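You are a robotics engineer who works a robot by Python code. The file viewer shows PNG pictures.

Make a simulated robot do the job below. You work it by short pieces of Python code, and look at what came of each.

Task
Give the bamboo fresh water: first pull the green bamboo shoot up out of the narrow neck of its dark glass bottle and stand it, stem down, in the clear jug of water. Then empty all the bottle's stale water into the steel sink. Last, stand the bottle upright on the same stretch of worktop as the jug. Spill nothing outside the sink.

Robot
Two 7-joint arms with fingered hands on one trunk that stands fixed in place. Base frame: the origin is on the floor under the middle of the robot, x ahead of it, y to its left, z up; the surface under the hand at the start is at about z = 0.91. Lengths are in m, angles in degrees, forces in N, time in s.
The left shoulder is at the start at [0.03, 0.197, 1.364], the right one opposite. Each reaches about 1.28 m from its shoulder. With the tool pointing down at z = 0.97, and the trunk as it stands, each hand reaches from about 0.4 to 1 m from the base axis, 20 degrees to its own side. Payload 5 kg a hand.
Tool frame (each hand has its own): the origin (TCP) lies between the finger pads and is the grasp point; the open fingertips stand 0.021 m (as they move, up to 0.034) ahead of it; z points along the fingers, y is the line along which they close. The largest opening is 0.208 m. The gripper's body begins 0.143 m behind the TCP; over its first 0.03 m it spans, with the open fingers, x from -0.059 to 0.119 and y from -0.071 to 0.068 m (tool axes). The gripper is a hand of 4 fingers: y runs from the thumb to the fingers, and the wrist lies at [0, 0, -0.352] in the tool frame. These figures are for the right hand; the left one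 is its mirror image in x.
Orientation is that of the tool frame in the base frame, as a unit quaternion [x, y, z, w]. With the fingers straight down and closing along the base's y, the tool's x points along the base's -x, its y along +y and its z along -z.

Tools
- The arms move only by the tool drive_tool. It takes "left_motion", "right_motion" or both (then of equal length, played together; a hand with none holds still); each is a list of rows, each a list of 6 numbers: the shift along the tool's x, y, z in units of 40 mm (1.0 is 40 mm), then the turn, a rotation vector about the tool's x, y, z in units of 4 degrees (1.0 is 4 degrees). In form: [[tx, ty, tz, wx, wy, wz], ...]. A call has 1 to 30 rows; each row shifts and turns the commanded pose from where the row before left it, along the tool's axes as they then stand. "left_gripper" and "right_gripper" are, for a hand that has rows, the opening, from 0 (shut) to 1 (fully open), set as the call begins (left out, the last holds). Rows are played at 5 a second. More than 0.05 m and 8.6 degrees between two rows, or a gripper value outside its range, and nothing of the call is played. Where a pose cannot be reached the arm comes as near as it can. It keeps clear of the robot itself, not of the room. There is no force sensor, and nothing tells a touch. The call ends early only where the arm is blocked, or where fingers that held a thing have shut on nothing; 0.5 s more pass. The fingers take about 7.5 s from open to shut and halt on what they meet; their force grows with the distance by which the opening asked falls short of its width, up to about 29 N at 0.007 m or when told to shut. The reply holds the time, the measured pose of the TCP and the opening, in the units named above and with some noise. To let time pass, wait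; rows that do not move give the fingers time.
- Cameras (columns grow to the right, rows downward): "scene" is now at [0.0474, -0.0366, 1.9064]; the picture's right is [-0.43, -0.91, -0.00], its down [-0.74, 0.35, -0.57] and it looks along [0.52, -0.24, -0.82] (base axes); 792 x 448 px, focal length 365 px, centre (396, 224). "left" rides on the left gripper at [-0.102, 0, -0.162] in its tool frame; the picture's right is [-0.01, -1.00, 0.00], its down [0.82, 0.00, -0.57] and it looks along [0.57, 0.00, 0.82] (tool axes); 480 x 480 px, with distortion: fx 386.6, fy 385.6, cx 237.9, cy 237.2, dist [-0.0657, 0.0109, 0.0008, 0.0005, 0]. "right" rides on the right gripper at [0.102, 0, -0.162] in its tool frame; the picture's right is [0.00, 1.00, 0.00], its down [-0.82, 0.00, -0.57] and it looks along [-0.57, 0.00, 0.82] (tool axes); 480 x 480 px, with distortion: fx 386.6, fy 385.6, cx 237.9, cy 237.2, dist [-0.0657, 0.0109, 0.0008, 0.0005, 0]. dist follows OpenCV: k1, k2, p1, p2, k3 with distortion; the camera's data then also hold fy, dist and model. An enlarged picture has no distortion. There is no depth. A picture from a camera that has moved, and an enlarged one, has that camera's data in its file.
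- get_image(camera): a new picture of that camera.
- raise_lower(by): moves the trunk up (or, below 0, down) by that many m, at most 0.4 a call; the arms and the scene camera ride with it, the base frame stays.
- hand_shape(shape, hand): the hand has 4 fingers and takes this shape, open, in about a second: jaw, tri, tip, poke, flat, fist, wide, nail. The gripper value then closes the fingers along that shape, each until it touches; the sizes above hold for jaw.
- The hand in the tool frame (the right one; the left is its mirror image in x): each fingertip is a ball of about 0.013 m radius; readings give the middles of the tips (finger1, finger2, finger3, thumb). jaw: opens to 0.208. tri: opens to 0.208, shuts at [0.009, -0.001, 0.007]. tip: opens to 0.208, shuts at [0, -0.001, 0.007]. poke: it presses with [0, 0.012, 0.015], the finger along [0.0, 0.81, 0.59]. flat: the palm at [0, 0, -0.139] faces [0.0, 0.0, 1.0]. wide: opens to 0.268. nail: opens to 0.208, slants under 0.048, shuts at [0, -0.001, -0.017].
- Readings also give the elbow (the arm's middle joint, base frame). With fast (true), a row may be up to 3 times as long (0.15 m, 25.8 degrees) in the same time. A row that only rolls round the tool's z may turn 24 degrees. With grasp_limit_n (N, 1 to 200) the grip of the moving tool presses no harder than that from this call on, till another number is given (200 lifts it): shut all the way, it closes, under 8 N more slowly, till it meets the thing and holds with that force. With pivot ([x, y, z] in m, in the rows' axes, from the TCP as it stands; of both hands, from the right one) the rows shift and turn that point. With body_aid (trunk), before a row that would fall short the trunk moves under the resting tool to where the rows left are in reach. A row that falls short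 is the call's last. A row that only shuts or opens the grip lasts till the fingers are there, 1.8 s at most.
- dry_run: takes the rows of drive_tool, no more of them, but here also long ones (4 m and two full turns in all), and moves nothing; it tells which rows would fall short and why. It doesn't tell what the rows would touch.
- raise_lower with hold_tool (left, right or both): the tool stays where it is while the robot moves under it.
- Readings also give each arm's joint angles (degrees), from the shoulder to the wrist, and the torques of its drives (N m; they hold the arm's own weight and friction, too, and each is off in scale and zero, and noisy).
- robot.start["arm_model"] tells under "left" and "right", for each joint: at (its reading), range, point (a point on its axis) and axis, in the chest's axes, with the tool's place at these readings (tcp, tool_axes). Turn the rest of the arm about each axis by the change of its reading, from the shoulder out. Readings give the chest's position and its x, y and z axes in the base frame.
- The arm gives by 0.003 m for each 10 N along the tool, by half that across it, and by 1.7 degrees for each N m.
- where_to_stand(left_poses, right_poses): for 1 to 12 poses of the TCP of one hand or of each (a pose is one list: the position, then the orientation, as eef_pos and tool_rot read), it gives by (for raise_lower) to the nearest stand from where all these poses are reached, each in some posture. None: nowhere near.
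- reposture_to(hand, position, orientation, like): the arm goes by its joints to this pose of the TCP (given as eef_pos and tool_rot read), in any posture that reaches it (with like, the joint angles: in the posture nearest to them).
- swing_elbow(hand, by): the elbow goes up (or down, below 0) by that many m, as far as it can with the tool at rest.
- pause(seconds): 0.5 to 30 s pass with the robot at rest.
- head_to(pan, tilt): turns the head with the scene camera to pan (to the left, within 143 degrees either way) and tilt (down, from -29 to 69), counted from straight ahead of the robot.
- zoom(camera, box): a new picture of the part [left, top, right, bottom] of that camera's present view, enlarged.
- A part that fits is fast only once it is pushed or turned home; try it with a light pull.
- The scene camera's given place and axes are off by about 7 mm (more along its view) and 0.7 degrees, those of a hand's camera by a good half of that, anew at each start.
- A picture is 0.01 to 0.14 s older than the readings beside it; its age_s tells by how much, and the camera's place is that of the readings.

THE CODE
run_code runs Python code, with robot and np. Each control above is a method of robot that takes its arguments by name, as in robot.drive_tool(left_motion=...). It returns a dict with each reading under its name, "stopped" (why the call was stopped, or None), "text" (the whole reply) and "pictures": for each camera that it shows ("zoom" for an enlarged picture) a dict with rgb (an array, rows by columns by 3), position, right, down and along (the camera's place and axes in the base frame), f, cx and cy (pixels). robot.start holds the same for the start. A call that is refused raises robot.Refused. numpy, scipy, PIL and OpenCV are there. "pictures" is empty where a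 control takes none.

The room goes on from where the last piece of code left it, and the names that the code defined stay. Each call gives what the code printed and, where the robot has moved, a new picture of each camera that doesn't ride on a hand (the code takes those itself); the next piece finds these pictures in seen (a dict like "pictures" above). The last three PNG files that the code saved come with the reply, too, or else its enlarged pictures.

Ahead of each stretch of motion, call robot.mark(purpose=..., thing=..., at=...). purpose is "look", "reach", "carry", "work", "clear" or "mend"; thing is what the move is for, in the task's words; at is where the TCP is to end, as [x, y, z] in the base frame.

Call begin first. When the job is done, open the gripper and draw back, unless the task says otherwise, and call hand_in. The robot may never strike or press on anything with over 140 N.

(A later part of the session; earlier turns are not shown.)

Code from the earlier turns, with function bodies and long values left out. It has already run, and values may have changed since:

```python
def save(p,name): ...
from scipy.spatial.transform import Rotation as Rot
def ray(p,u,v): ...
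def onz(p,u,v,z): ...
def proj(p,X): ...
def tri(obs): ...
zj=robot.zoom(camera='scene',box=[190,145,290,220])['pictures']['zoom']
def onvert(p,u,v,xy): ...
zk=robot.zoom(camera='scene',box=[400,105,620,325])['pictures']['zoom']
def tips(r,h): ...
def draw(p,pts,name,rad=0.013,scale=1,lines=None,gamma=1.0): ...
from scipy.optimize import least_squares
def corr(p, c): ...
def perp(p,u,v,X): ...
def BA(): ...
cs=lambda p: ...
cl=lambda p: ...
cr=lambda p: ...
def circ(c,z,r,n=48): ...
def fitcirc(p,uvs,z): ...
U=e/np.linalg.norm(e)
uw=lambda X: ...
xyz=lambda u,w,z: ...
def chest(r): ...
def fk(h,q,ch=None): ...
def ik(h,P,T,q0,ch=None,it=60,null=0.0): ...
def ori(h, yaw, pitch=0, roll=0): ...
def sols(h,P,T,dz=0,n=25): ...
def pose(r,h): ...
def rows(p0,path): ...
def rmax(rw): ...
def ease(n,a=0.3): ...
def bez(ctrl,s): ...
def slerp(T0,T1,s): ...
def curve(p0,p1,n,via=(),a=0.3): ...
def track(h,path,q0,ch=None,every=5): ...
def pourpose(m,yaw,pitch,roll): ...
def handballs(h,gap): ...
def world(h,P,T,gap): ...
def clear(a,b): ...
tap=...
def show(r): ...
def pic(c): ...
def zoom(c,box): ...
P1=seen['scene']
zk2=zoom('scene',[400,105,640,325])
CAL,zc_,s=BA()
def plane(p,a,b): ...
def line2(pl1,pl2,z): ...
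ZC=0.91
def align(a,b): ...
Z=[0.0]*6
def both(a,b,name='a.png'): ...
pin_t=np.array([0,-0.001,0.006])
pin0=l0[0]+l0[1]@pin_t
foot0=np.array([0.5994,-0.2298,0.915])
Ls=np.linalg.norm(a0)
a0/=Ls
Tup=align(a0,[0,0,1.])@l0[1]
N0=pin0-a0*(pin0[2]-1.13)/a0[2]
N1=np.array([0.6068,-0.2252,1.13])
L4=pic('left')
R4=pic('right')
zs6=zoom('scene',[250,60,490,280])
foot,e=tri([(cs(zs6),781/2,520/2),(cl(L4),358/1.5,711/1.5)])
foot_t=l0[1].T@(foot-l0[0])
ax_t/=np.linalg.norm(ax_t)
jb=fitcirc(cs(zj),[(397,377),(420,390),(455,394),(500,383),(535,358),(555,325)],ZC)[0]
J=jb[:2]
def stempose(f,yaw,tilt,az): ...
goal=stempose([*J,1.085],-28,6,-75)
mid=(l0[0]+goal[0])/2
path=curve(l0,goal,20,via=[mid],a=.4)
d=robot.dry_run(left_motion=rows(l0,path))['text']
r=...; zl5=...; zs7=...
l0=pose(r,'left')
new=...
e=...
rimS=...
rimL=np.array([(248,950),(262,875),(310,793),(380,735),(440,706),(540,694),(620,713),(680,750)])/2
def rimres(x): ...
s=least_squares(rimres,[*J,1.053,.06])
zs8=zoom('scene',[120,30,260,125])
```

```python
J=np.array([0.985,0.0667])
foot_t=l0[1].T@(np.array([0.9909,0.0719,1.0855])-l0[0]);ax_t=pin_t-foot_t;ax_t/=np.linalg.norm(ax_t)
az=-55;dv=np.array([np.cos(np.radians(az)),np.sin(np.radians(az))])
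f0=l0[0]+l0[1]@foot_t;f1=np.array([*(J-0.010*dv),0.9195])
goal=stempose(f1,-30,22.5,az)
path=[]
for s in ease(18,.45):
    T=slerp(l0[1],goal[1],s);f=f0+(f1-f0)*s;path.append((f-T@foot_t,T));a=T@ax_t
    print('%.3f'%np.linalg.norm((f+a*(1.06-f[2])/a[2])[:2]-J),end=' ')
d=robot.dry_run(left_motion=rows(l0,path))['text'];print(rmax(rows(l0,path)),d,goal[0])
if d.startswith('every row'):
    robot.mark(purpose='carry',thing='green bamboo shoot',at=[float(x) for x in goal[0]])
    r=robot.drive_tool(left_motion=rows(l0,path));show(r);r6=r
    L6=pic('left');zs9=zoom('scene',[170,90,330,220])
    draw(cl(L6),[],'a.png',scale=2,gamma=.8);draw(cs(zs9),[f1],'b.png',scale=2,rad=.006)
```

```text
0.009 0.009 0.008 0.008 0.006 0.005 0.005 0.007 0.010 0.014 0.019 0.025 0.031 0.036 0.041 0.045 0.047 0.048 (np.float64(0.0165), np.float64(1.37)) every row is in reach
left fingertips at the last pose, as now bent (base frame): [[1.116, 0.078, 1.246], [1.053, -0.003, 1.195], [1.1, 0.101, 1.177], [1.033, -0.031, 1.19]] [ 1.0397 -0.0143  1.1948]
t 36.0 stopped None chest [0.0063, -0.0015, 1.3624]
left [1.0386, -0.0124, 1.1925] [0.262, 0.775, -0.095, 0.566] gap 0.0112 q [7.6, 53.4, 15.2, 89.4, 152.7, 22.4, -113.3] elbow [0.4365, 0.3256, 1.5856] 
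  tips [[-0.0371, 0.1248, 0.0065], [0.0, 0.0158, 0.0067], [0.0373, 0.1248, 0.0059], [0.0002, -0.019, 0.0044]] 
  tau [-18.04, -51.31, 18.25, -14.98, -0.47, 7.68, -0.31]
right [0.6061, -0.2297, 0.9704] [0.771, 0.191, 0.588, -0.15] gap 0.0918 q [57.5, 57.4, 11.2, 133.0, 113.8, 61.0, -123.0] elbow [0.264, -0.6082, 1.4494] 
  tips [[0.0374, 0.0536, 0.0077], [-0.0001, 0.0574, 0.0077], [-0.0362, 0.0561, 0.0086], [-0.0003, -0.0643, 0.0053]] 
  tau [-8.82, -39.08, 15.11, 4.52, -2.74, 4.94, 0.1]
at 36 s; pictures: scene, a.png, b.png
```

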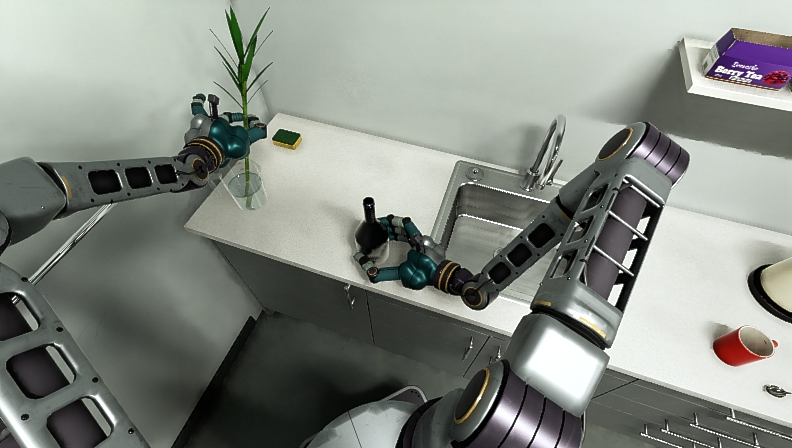

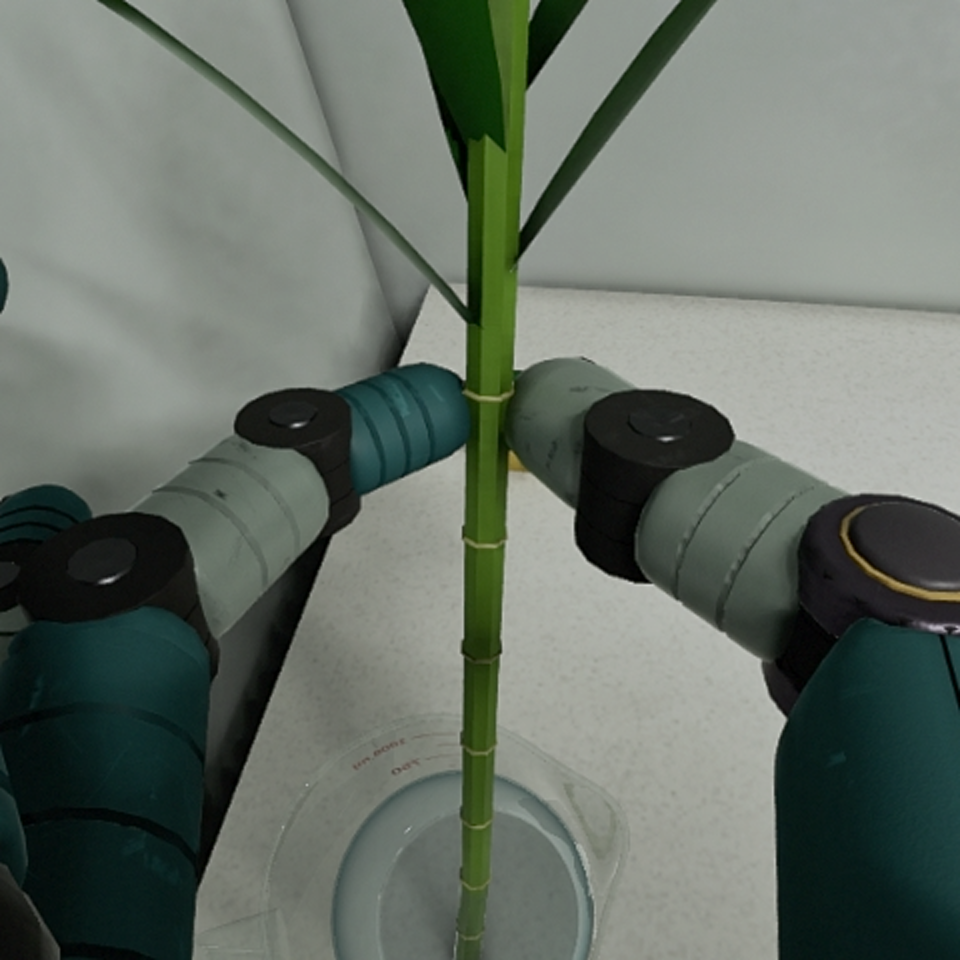

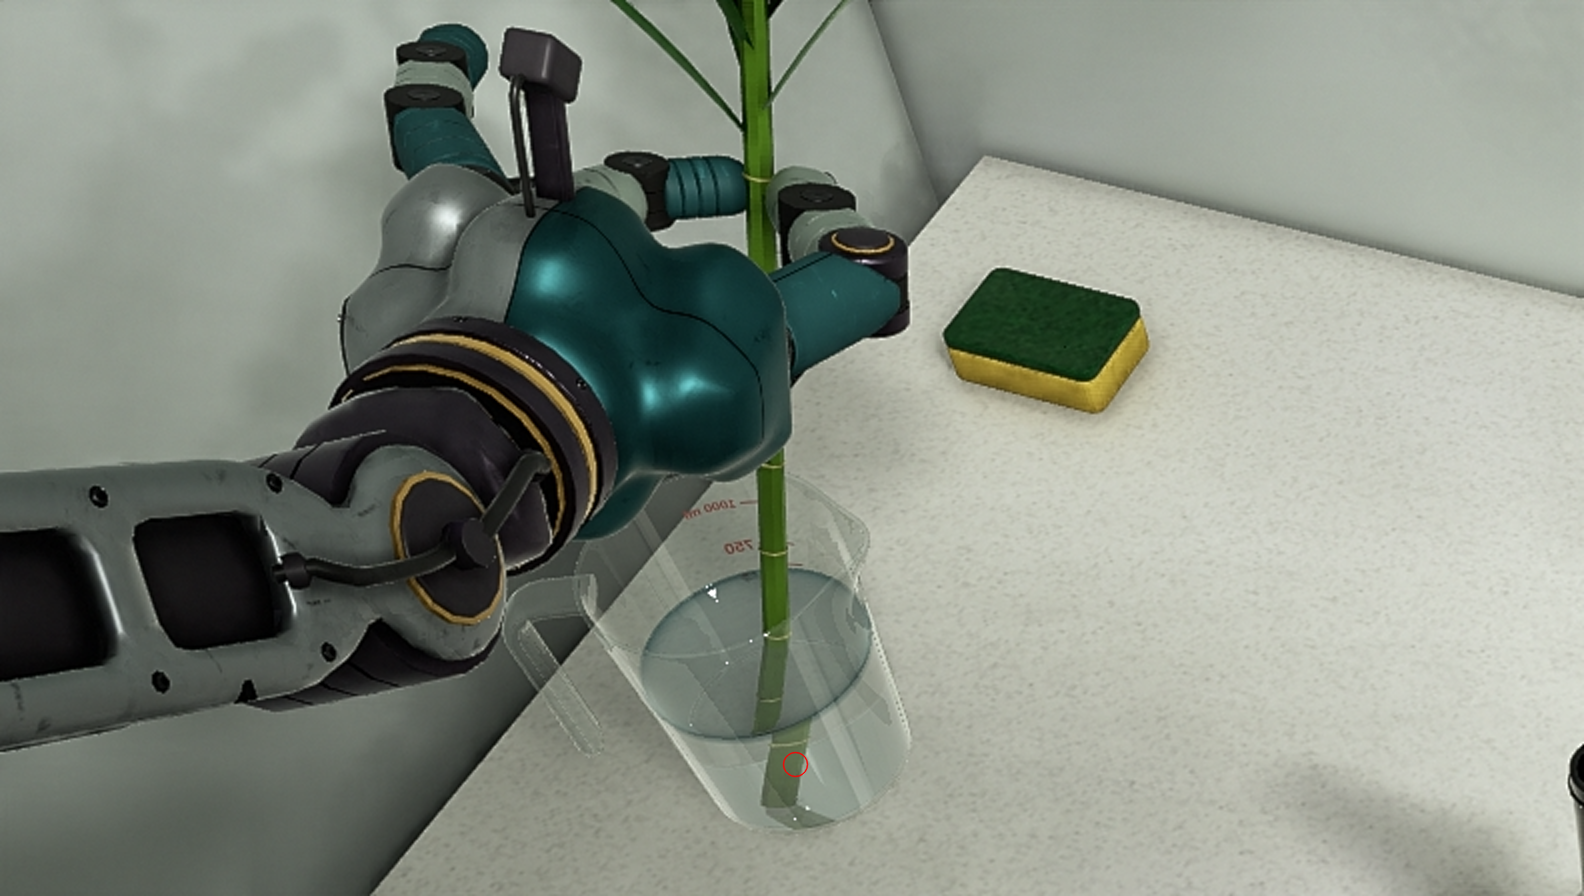

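```python
l0=pose(r,'left')
robot.mark(purpose='clear',thing='green bamboo shoot',at=[float(x) for x in l0[0]])
r=robot.drive_tool(left_motion=[Z],left_gripper=0.3);show(r)
L7=pic('left');zs9=zoom('scene',[170,90,330,220])
draw(cl(L7),[],'a.png',scale=2,gamma=.8);draw(cs(zs9),[],'b.png',scale=2)
```

```text
t 37.8 stopped None chest [0.0063, -0.0015, 1.3624]
left [1.0386, -0.0125, 1.1928] [0.262, 0.776, -0.095, 0.566] gap 0.0608 q [7.6, 53.4, 15.2, 89.4, 152.8, 22.4, -113.3] elbow [0.4365, 0.3256, 1.5856] 
  tips [[-0.0374, 0.163, -0.0194], [-0.0004, 0.042, 0.0096], [0.0376, 0.1638, -0.0192], [0.0004, -0.0451, 0.0057]] 
  tau [-17.63, -49.74, 18.75, -14.92, -0.59, 7.45, -0.36]
right [0.6061, -0.2297, 0.9704] [0.771, 0.191, 0.588, -0.15] gap 0.0918 q [57.5, 57.4, 11.2, 133.0, 113.8, 61.0, -123.0] elbow [0.264, -0.6082, 1.4494] 
  tips [[0.0374, 0.0536, 0.0077], [-0.0001, 0.0574, 0.0077], [-0.0362, 0.0561, 0.0086], [-0.0003, -0.0643, 0.0053]] 
  tau [-8.74, -36.65, 14.4, 5.15, -3.0, 4.86, 0.34]
at 38 s; pictures: scene, a.png, b.png
```

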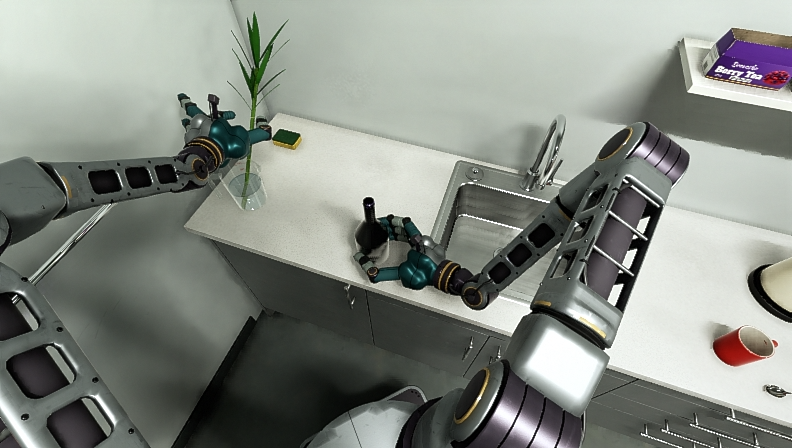

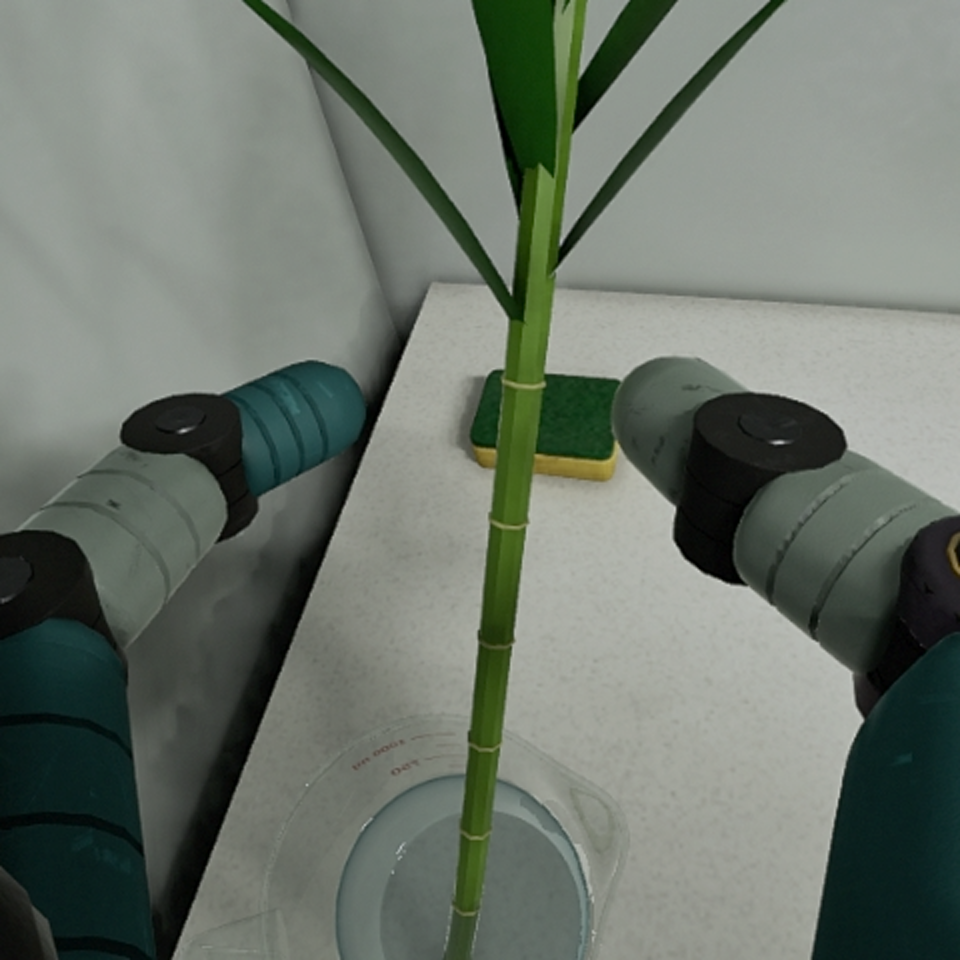

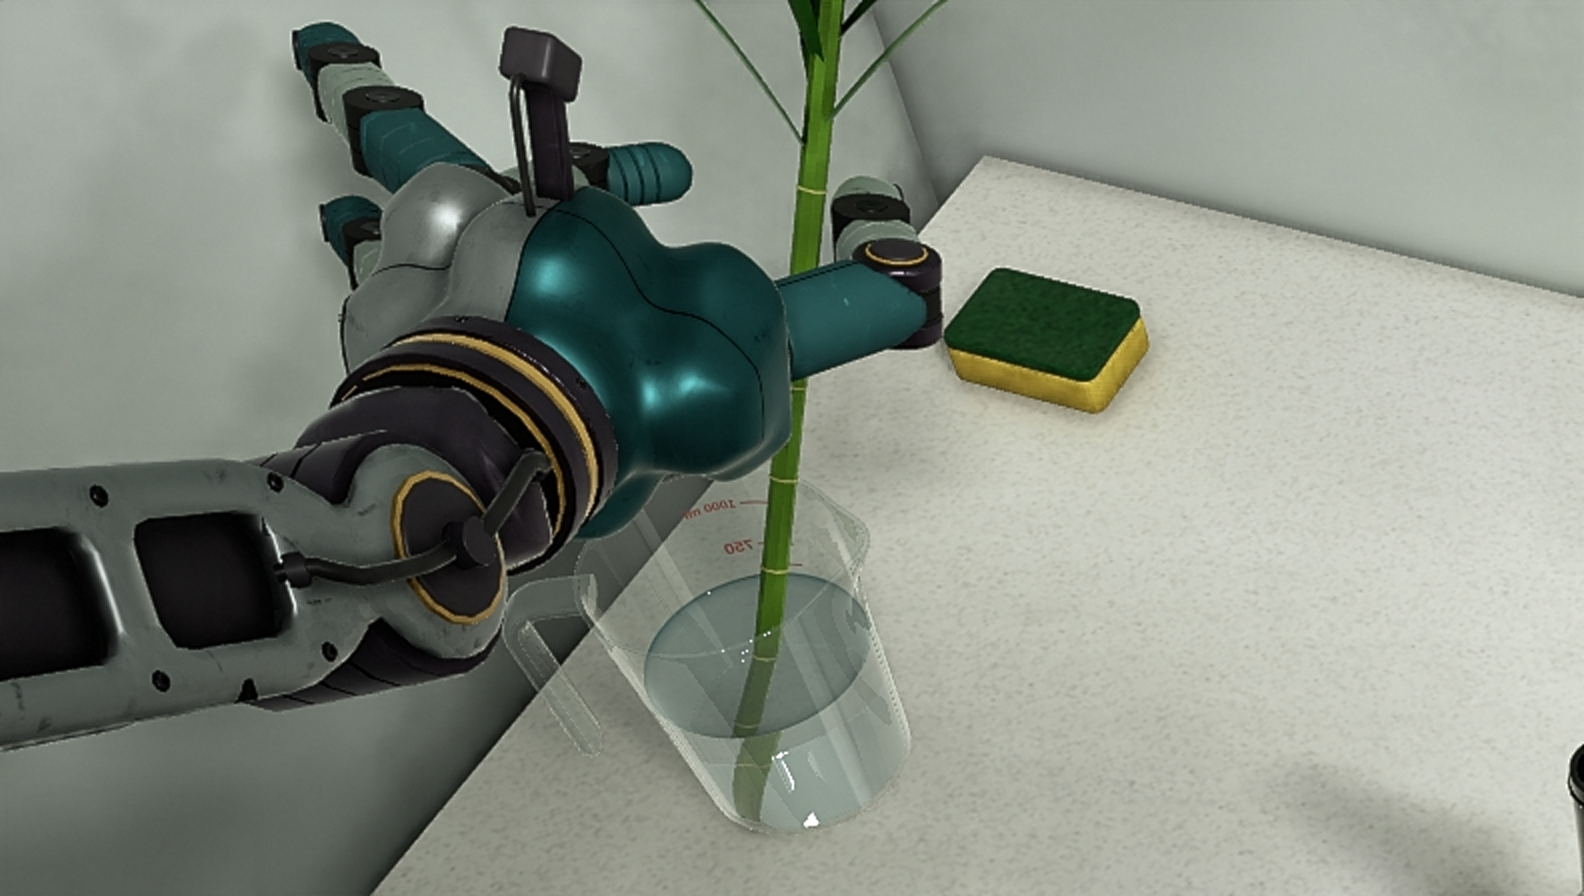

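```python
l0=pose(r,'left');goal=(l0[0]-0.19*l0[1][:,2]+0.02*U,l0[1])
path=curve(l0,goal,11,via=[l0[0]-0.1*l0[1][:,2]],a=.45)
d=robot.dry_run(left_motion=rows(l0,path))['text'];print(rmax(rows(l0,path)),d)
robot.mark(purpose='clear',thing='green bamboo shoot',at=[float(x) for x in goal[0]])
r=robot.drive_tool(left_motion=rows(l0,path),left_gripper=0.55);show(r)
L8=pic('left');zs10=zoom('scene',[170,0,390,220])
draw(cl(L8),[],'a.png',scale=2,gamma=.8);draw(cs(zs10),[],'b.png',scale=2)
basin=[xyz(u,w,.914) for u,w in ((.815,.13),(1.285,.13),(1.285,.505),(.815,.505),(.815,.13))]
draw(cs(zk2),[xyz(.96,.25,.914)],'c.png',scale=1.5,lines=[basin])
print('drain',uw(tri([(cl(L4),514/1.5,588/1.5),(cs(zk),387,310)])[0]))
```

```text
(np.float64(0.0264), np.float64(0.0)) every row is in reach
left fingertips at the last pose, as now bent (base frame): [[0.944, 0.192, 1.325], [0.897, 0.09, 1.263], [0.928, 0.216, 1.257], [0.848, 0.017, 1.25]]
t 40.5 stopped None chest [0.0046, -0.0018, 1.3622]
left [0.8668, 0.0598, 1.2606] [0.265, 0.775, -0.097, 0.566] gap 0.1136 q [14.8, 32.2, 16.1, 118.9, 151.5, 31.2, -112.3] elbow [0.3129, 0.3861, 1.7006] 
  tips [[-0.0369, 0.1635, -0.0205], [-0.0001, 0.0691, 0.0089], [0.0376, 0.1638, -0.0192], [0.0, -0.0719, 0.0064]] 
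  tau [-12.23, -39.57, 16.04, -13.05, -0.48, 7.59, -0.37]
right [0.6061, -0.2297, 0.9704] [0.771, 0.191, 0.588, -0.15] gap 0.0918 q [57.5, 57.4, 11.2, 132.9, 113.8, 60.9, -122.9] elbow [0.264, -0.6082, 1.4494] 
  tips [[0.0374, 0.0536, 0.0077], [-0.0001, 0.0574, 0.0077], [-0.0362, 0.0561, 0.0086], [-0.0003, -0.0643, 0.0053]] 
  tau [-9.63, -37.44, 16.06, 5.03, -2.81, 5.18, -0.04]
drain [1.0445 0.3417 0.7498]
at 40 s; pictures: scene, a.png, b.png, c.png
```

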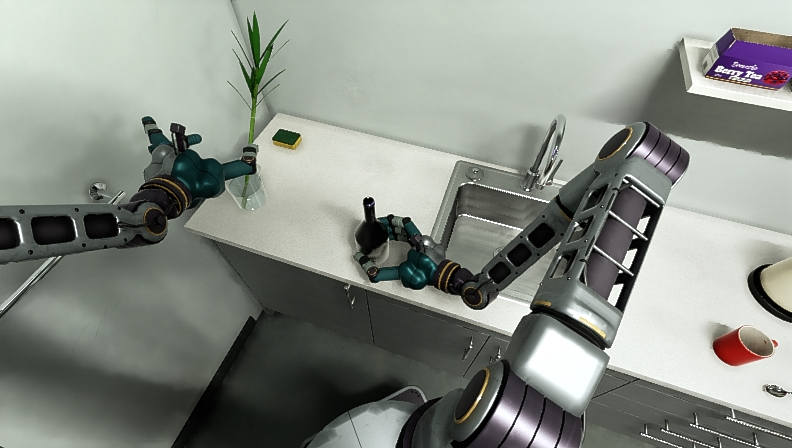

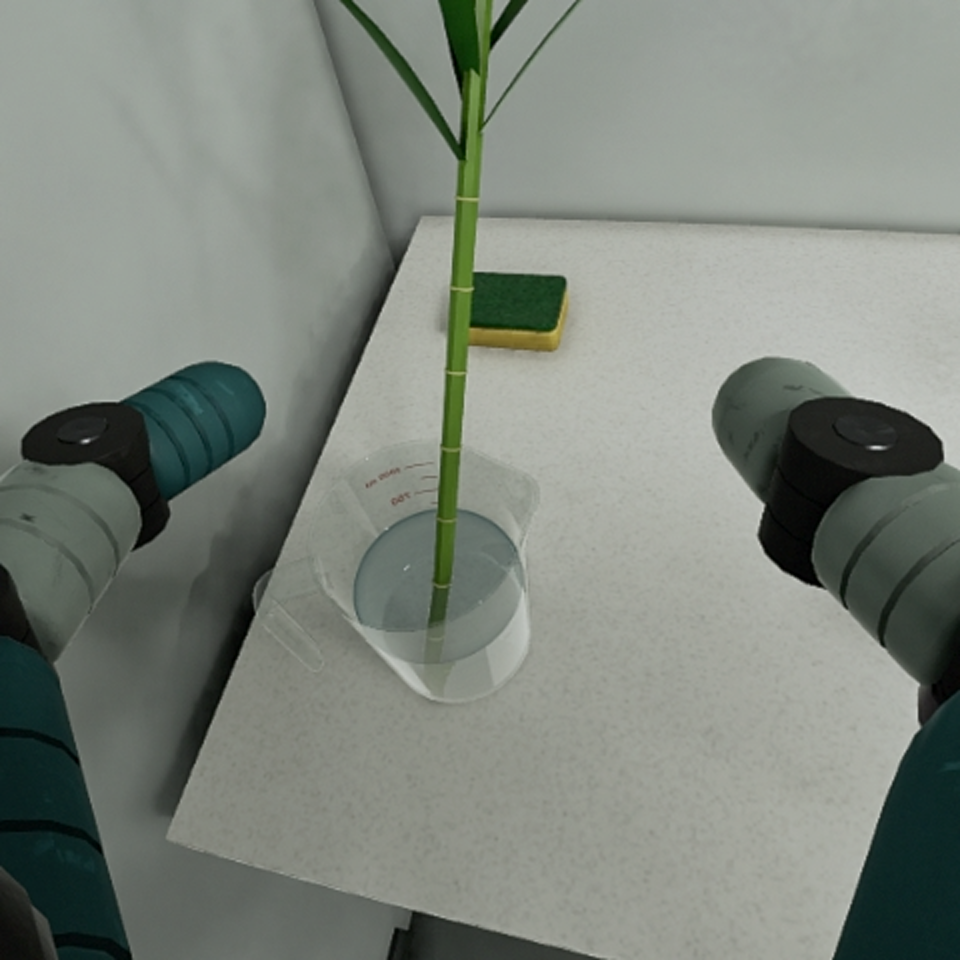

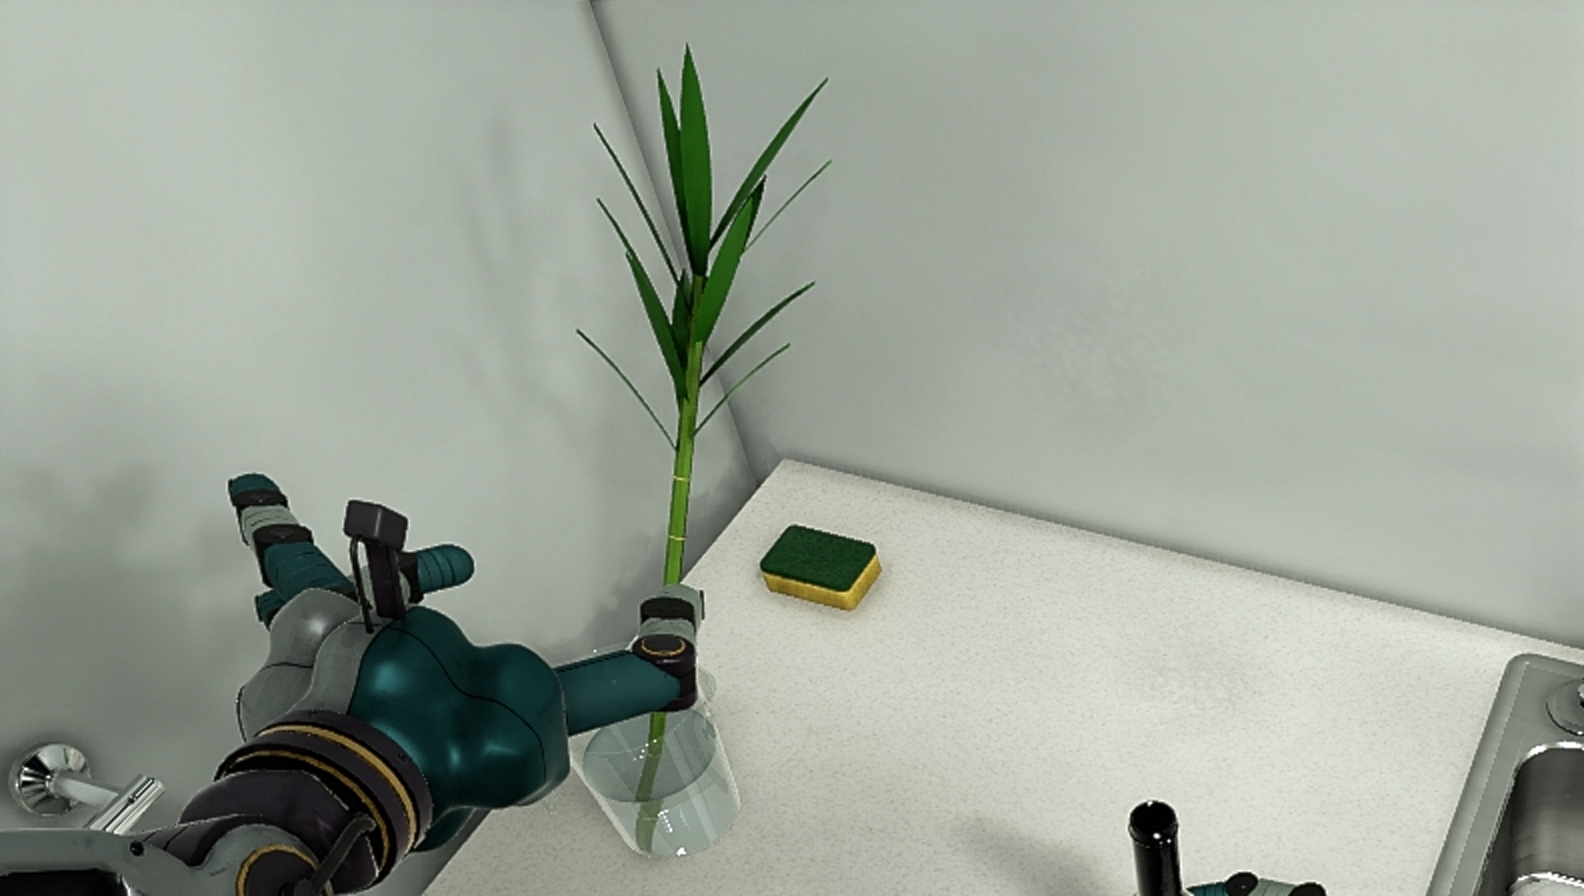

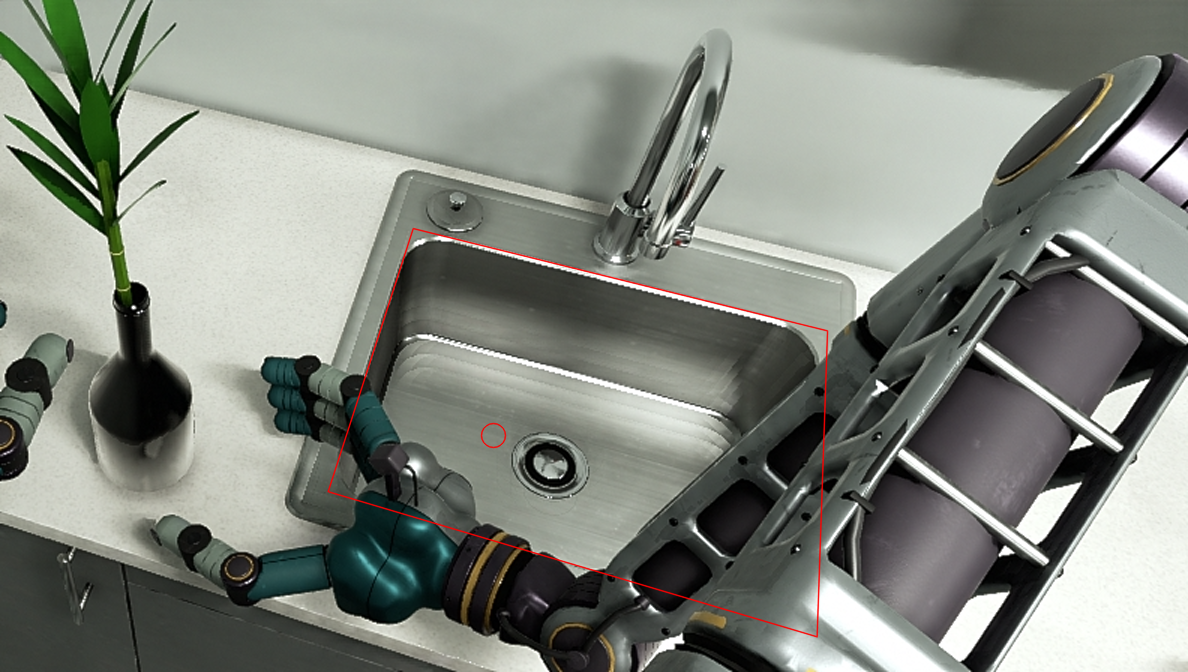

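```python
from scipy.interpolate import PchipInterpolator
rg=pose(r,'right')
mouth_t=rg[1].T@(np.array([0.6067,-0.2255,1.171])-rg[0]);up_t=rg[1].T@np.array([0,0,1.])
KR=[35,60,90,120,158]
KF=PchipInterpolator(KR,np.array([[.935,.232,1.195,15],[.96,.25,1.14,15],[.97,.255,1.048,13],[.972,.26,.96,8],[.978,.275,.925,2]]))
def pp(roll):
    k=KF(roll);return pourpose(k[:3],28,k[3],roll)
def bottleballs(P,T):
    m=P+T@mouth_t;a=T@up_t;return np.array([m-a*d for d in (0,.04,.08,.12,.16,.21,.255)]),np.array([.015,.015,.016,.035,.05,.05,.05])
for ro in (35,50,60,75,90,105,120,140,158):
    P,T=pp(ro);hb=world('right',P,T,.11);bb=bottleballs(P,T)
    print(ro,'tilt %.0f'%np.degrees(np.arccos((T@up_t)[2])),uw(P),'hand low %.3f tap %.3f %.3f'%((hb[0][:,2]-hb[1]).min(),clear(hb,tap),clear(bb,tap)))
goal=pp(45)
path=[]
for s in ease(24,.4):
    k=np.clip((s-.3)/.7,0,1)
    path.append((bez([rg[0],rg[0]+[0,0,.075],(rg[0]+goal[0])/2+[0,0,.04],goal[0]],s),slerp(rg[1],goal[1],k**1.5)))
print([round(min(bottleballs(*p)[0][-1][2]-0.05*np.sqrt(max(0,1-(p[1]@up_t)[2]**2))-.005,9),3) for p in path])
d=robot.dry_run(right_motion=rows(rg,path+[pp(x) for x in (70,90,110,135,158)]))['text'];print(rmax(rows(rg,path)),d)
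if d.startswith('every row'):
    robot.mark(purpose='carry',thing='dark glass bottle',at=[float(x) for x in goal[0]])
    r=robot.drive_tool(right_motion=rows(rg,path),grasp_limit_n=200);show(r)
    R9=pic('right');zs11=zoom('scene',[370,150,620,350]);both(R4,R9)
    P,T=pose(r,'right');draw(cs(zs11),[P+T@mouth_t],'b.png',scale=2,rad=.014,gamma=.8)
```

```text
35 tilt 33 [0.8967 0.1314 1.0257] hand low 0.943 tap 0.171 0.143
50 tilt 48 [0.8946 0.1104 1.0271] hand low 0.937 tap 0.174 0.120
60 tilt 57 [0.8894 0.0983 1.0292] hand low 0.937 tap 0.178 0.111
75 tilt 72 [0.8776 0.0854 1.0301] hand low 0.939 tap 0.185 0.109
90 tilt 86 [0.8666 0.0838 1.032 ] hand low 0.946 tap 0.191 0.124
105 tilt 101 [0.8597 0.0942 1.0336] hand low 0.940 tap 0.196 0.153
120 tilt 116 [0.8614 0.1158 1.0451] hand low 0.948 tap 0.194 0.179
140 tilt 135 [0.877  0.1623 1.0757] hand low 0.983 tap 0.154 0.180
158 tilt 152 [0.9011 0.2181 1.1014] hand low 0.984 tap 0.081 0.129
[np.float64(0.912), np.float64(0.915), np.float64(0.92), np.float64(0.926), np.float64(0.934), np.float64(0.941), np.float64(0.948), np.float64(0.955), np.float64(0.96), np.float64(0.964), np.float64(0.966), np.float64(0.967), np.float64(0.966), np.float64(0.965), np.float64(0.963), np.float64(0.961), np.float64(0.958), np.float64(0.956), np.float64(0.954), np.float64(0.952), np.float64(0.951), np.float64(0.95), np.float64(0.95), np.float64(0.95)]
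(np.float64(0.0211), np.float64(4.29)) every row is in reach
right fingertips at the last pose, as now bent (base frame): [[0.473, -0.458, 1.045], [0.467, -0.442, 1.079], [0.461, -0.429, 1.113], [0.517, -0.542, 1.125]]
t 45.9 stopped None chest [0.005, -0.0018, 1.3618]
left [0.8666, 0.0603, 1.2605] [0.265, 0.775, -0.097, 0.565] gap 0.1136 q [15.0, 32.3, 16.2, 118.8, 151.0, 31.2, -112.0] elbow [0.3141, 0.3855, 1.7028] 
  tips [[-0.0369, 0.1635, -0.0205], [-0.0001, 0.0691, 0.0089], [0.0376, 0.1638, -0.0192], [0.0, -0.0719, 0.0064]] 
  tau [-13.12, -39.21, 16.25, -12.63, -0.48, 7.65, -0.3]
right [0.4165, -0.418, 1.0255] [0.785, -0.118, 0.49, -0.36] gap 0.0917 q [77.6, 41.1, -1.9, 131.5, 76.8, 69.4, -57.0] elbow [0.1026, -0.6315, 1.5575] 
  tips [[0.0374, 0.0536, 0.0077], [0.0001, 0.0583, 0.0079], [-0.0362, 0.0582, 0.0077], [-0.0001, -0.0636, 0.0048]] 
  tau [-3.47, -39.2, 7.81, 3.3, -1.96, 7.86, -0.11]
at 46 s; pictures: scene, a.png, b.png
```

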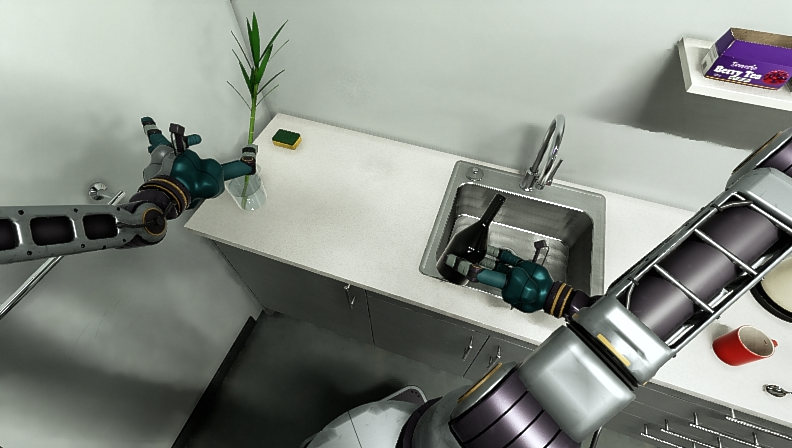

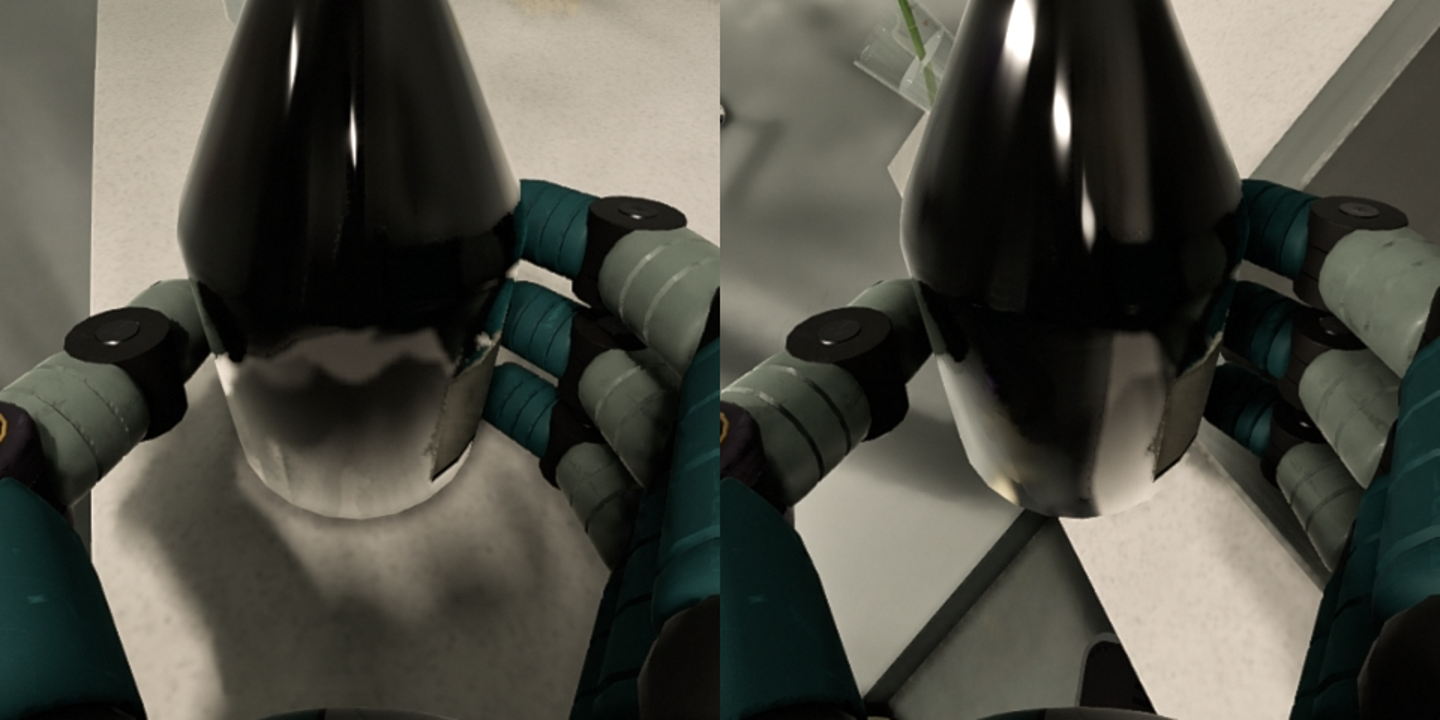

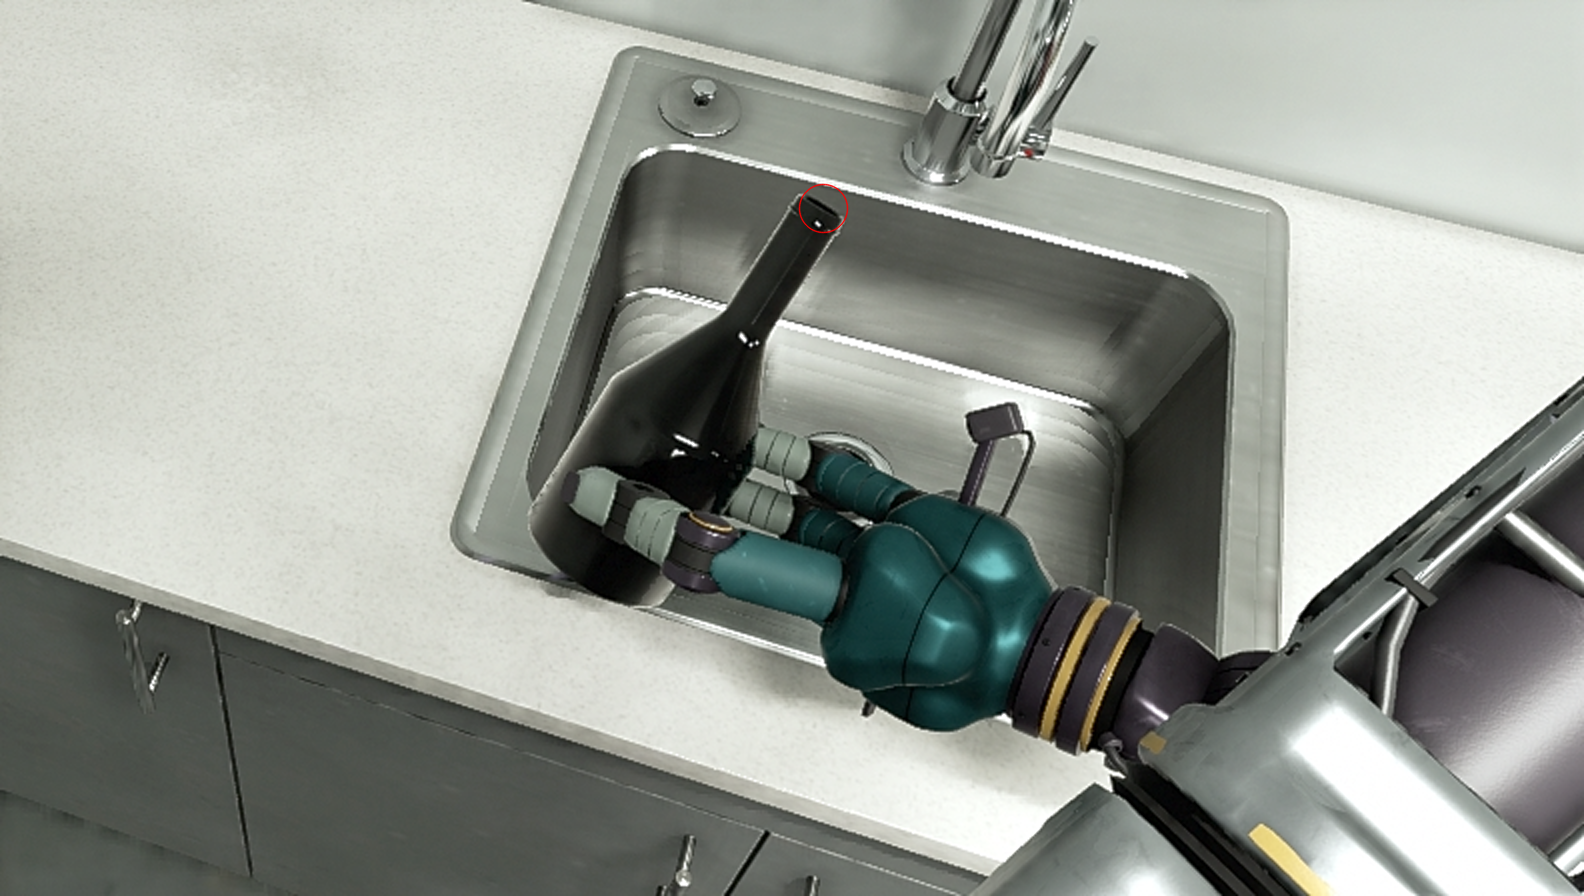

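```python
def tip_to(a,b,n,acc=.25):
    global r
    p0=pose(r,'right');nom=pp(a);dP=p0[0]-nom[0];dR=Rot.from_matrix(nom[1].T@p0[1]).as_rotvec()
    path=[]
    for s in ease(n,acc):
        P,T=pp(a+(b-a)*s);path.append((P+dP*(1-s),T@Rot.from_rotvec(dR*(1-s)).as_matrix()))
    rw=rows(p0,path);d=robot.dry_run(right_motion=rw)['text'];print(rmax(rw),d[:22])
    assert d.startswith('every row')
    robot.mark(purpose='work',thing="bottle's stale water into the steel sink",at=[float(x) for x in path[-1][0]])
    r=robot.drive_tool(right_motion=rw);show(r)
tip_to(45,100,22)
zs12=zoom('scene',[400,170,600,330]);R10=pic('right');both(R4,R10)
P,T=pose(r,'right');draw(cs(zs12),[P+T@mouth_t],'b.png',scale=2,rad=.014,gamma=.9)
```

```text
(np.float64(0.0042), np.float64(3.07)) every row is in reach

t 51.4 stopped None chest [0.005, -0.0017, 1.3618]
left [0.8665, 0.0603, 1.2606] [0.265, 0.775, -0.097, 0.565] gap 0.1136 q [15.0, 32.2, 16.2, 118.8, 151.1, 31.2, -112.0] elbow [0.3141, 0.3877, 1.7012] 
  tips [[-0.0369, 0.1635, -0.0205], [-0.0001, 0.0691, 0.0089], [0.0376, 0.1638, -0.0192], [0.0, -0.0719, 0.0064]] 
  tau [-14.19, -38.9, 16.53, -12.75, -0.48, 7.57, -0.35]
right [0.4232, -0.3739, 1.0333] [0.626, -0.456, 0.277, -0.568] gap 0.0909 q [74.7, 44.0, -3.6, 135.0, 79.9, 72.5, -8.4] elbow [0.121, -0.6362, 1.5437] 
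  tips [[0.0361, 0.0547, 0.0092], [0.0001, 0.0575, 0.0094], [-0.0362, 0.0582, 0.0077], [-0.0001, -0.0636, 0.0048]] 
  tau [-4.46, -39.92, 9.53, 5.88, -2.71, 7.78, -0.13]
at 53 s; pictures: scene, a.png, b.png
```

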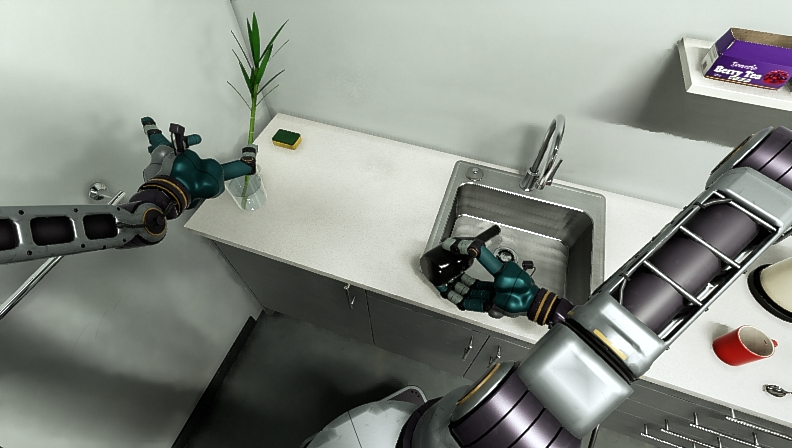

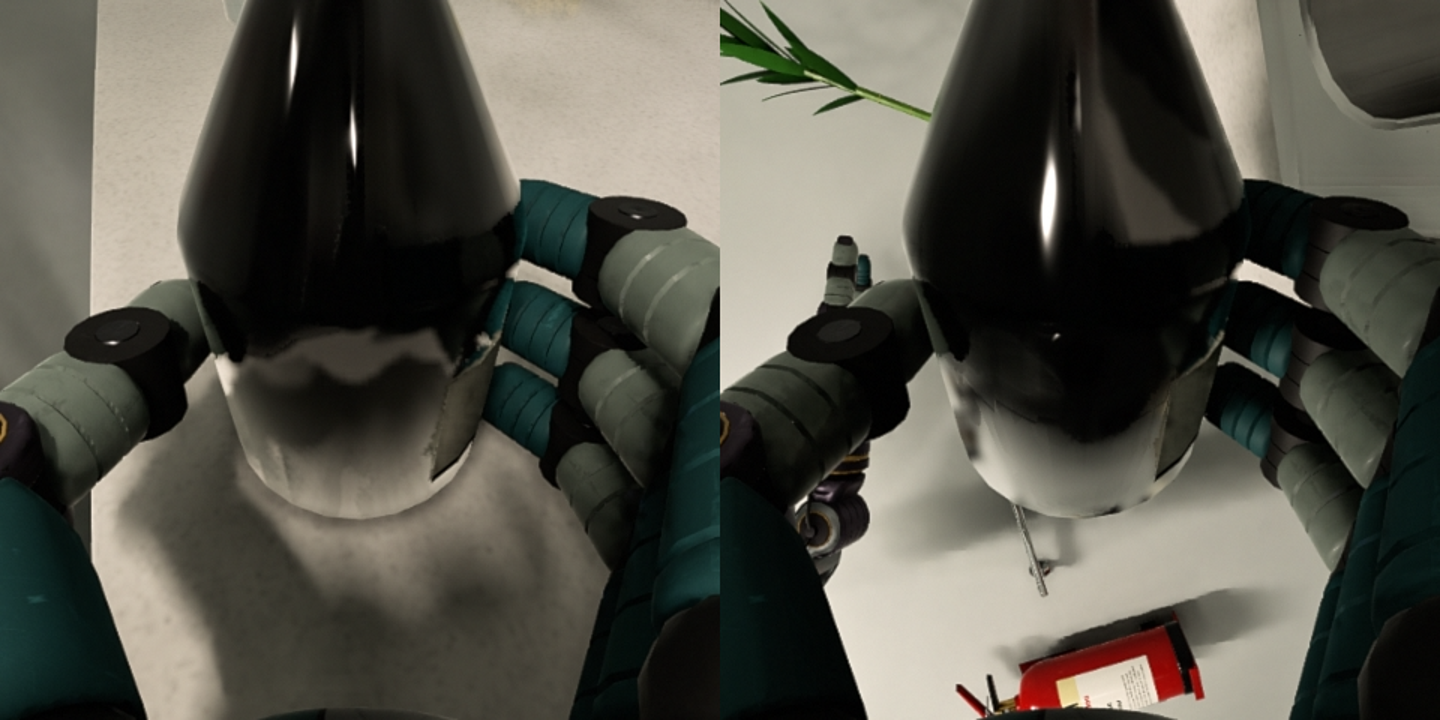

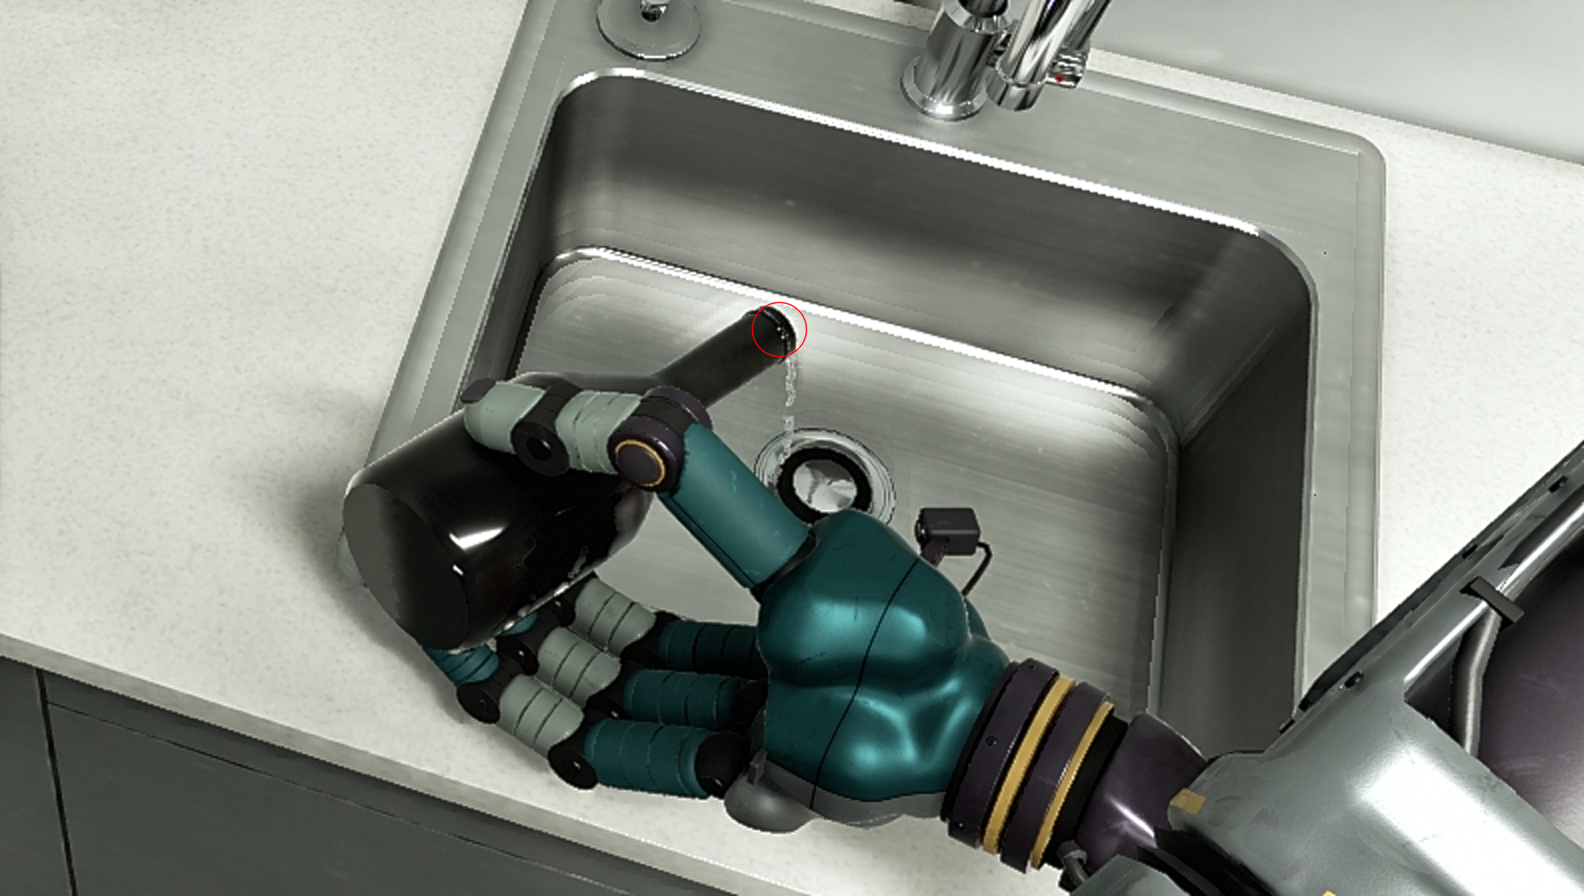

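```python
tip_to(100,132,20)
zs13=zoom('scene',[410,190,570,310])
P,T=pose(r,'right');draw(cs(zs13),[],'b.png',scale=2,gamma=.9)
```

```text
(np.float64(0.0054), np.float64(1.98)) every row is in reach

t 60.5 stopped None chest [0.005, -0.0017, 1.3618]
left [0.8673, 0.0589, 1.2595] [0.265, 0.775, -0.097, 0.565] gap 0.1136 q [15.0, 32.2, 16.2, 118.8, 151.0, 31.2, -112.0] elbow [0.3129, 0.385, 1.701] 
  tips [[-0.0369, 0.1635, -0.0205], [-0.0001, 0.0691, 0.0089], [0.0376, 0.1638, -0.0192], [0.0, -0.0719, 0.0064]] 
  tau [-13.58, -39.01, 16.29, -13.0, -0.54, 7.45, -0.38]
right [0.4558, -0.4172, 1.0639] [-0.459, 0.584, -0.116, 0.66] gap 0.0909 q [72.8, 43.5, -3.4, 128.5, 78.4, 79.0, 31.1] elbow [0.1332, -0.6253, 1.5426] 
  tips [[0.0361, 0.0547, 0.0092], [0.0001, 0.0575, 0.0094], [-0.0362, 0.0582, 0.0077], [-0.0001, -0.0636, 0.0048]] 
  tau [-5.47, -41.76, 8.74, 1.22, -1.72, 7.27, 0.07]
at 61 s; pictures: scene, b.png
```

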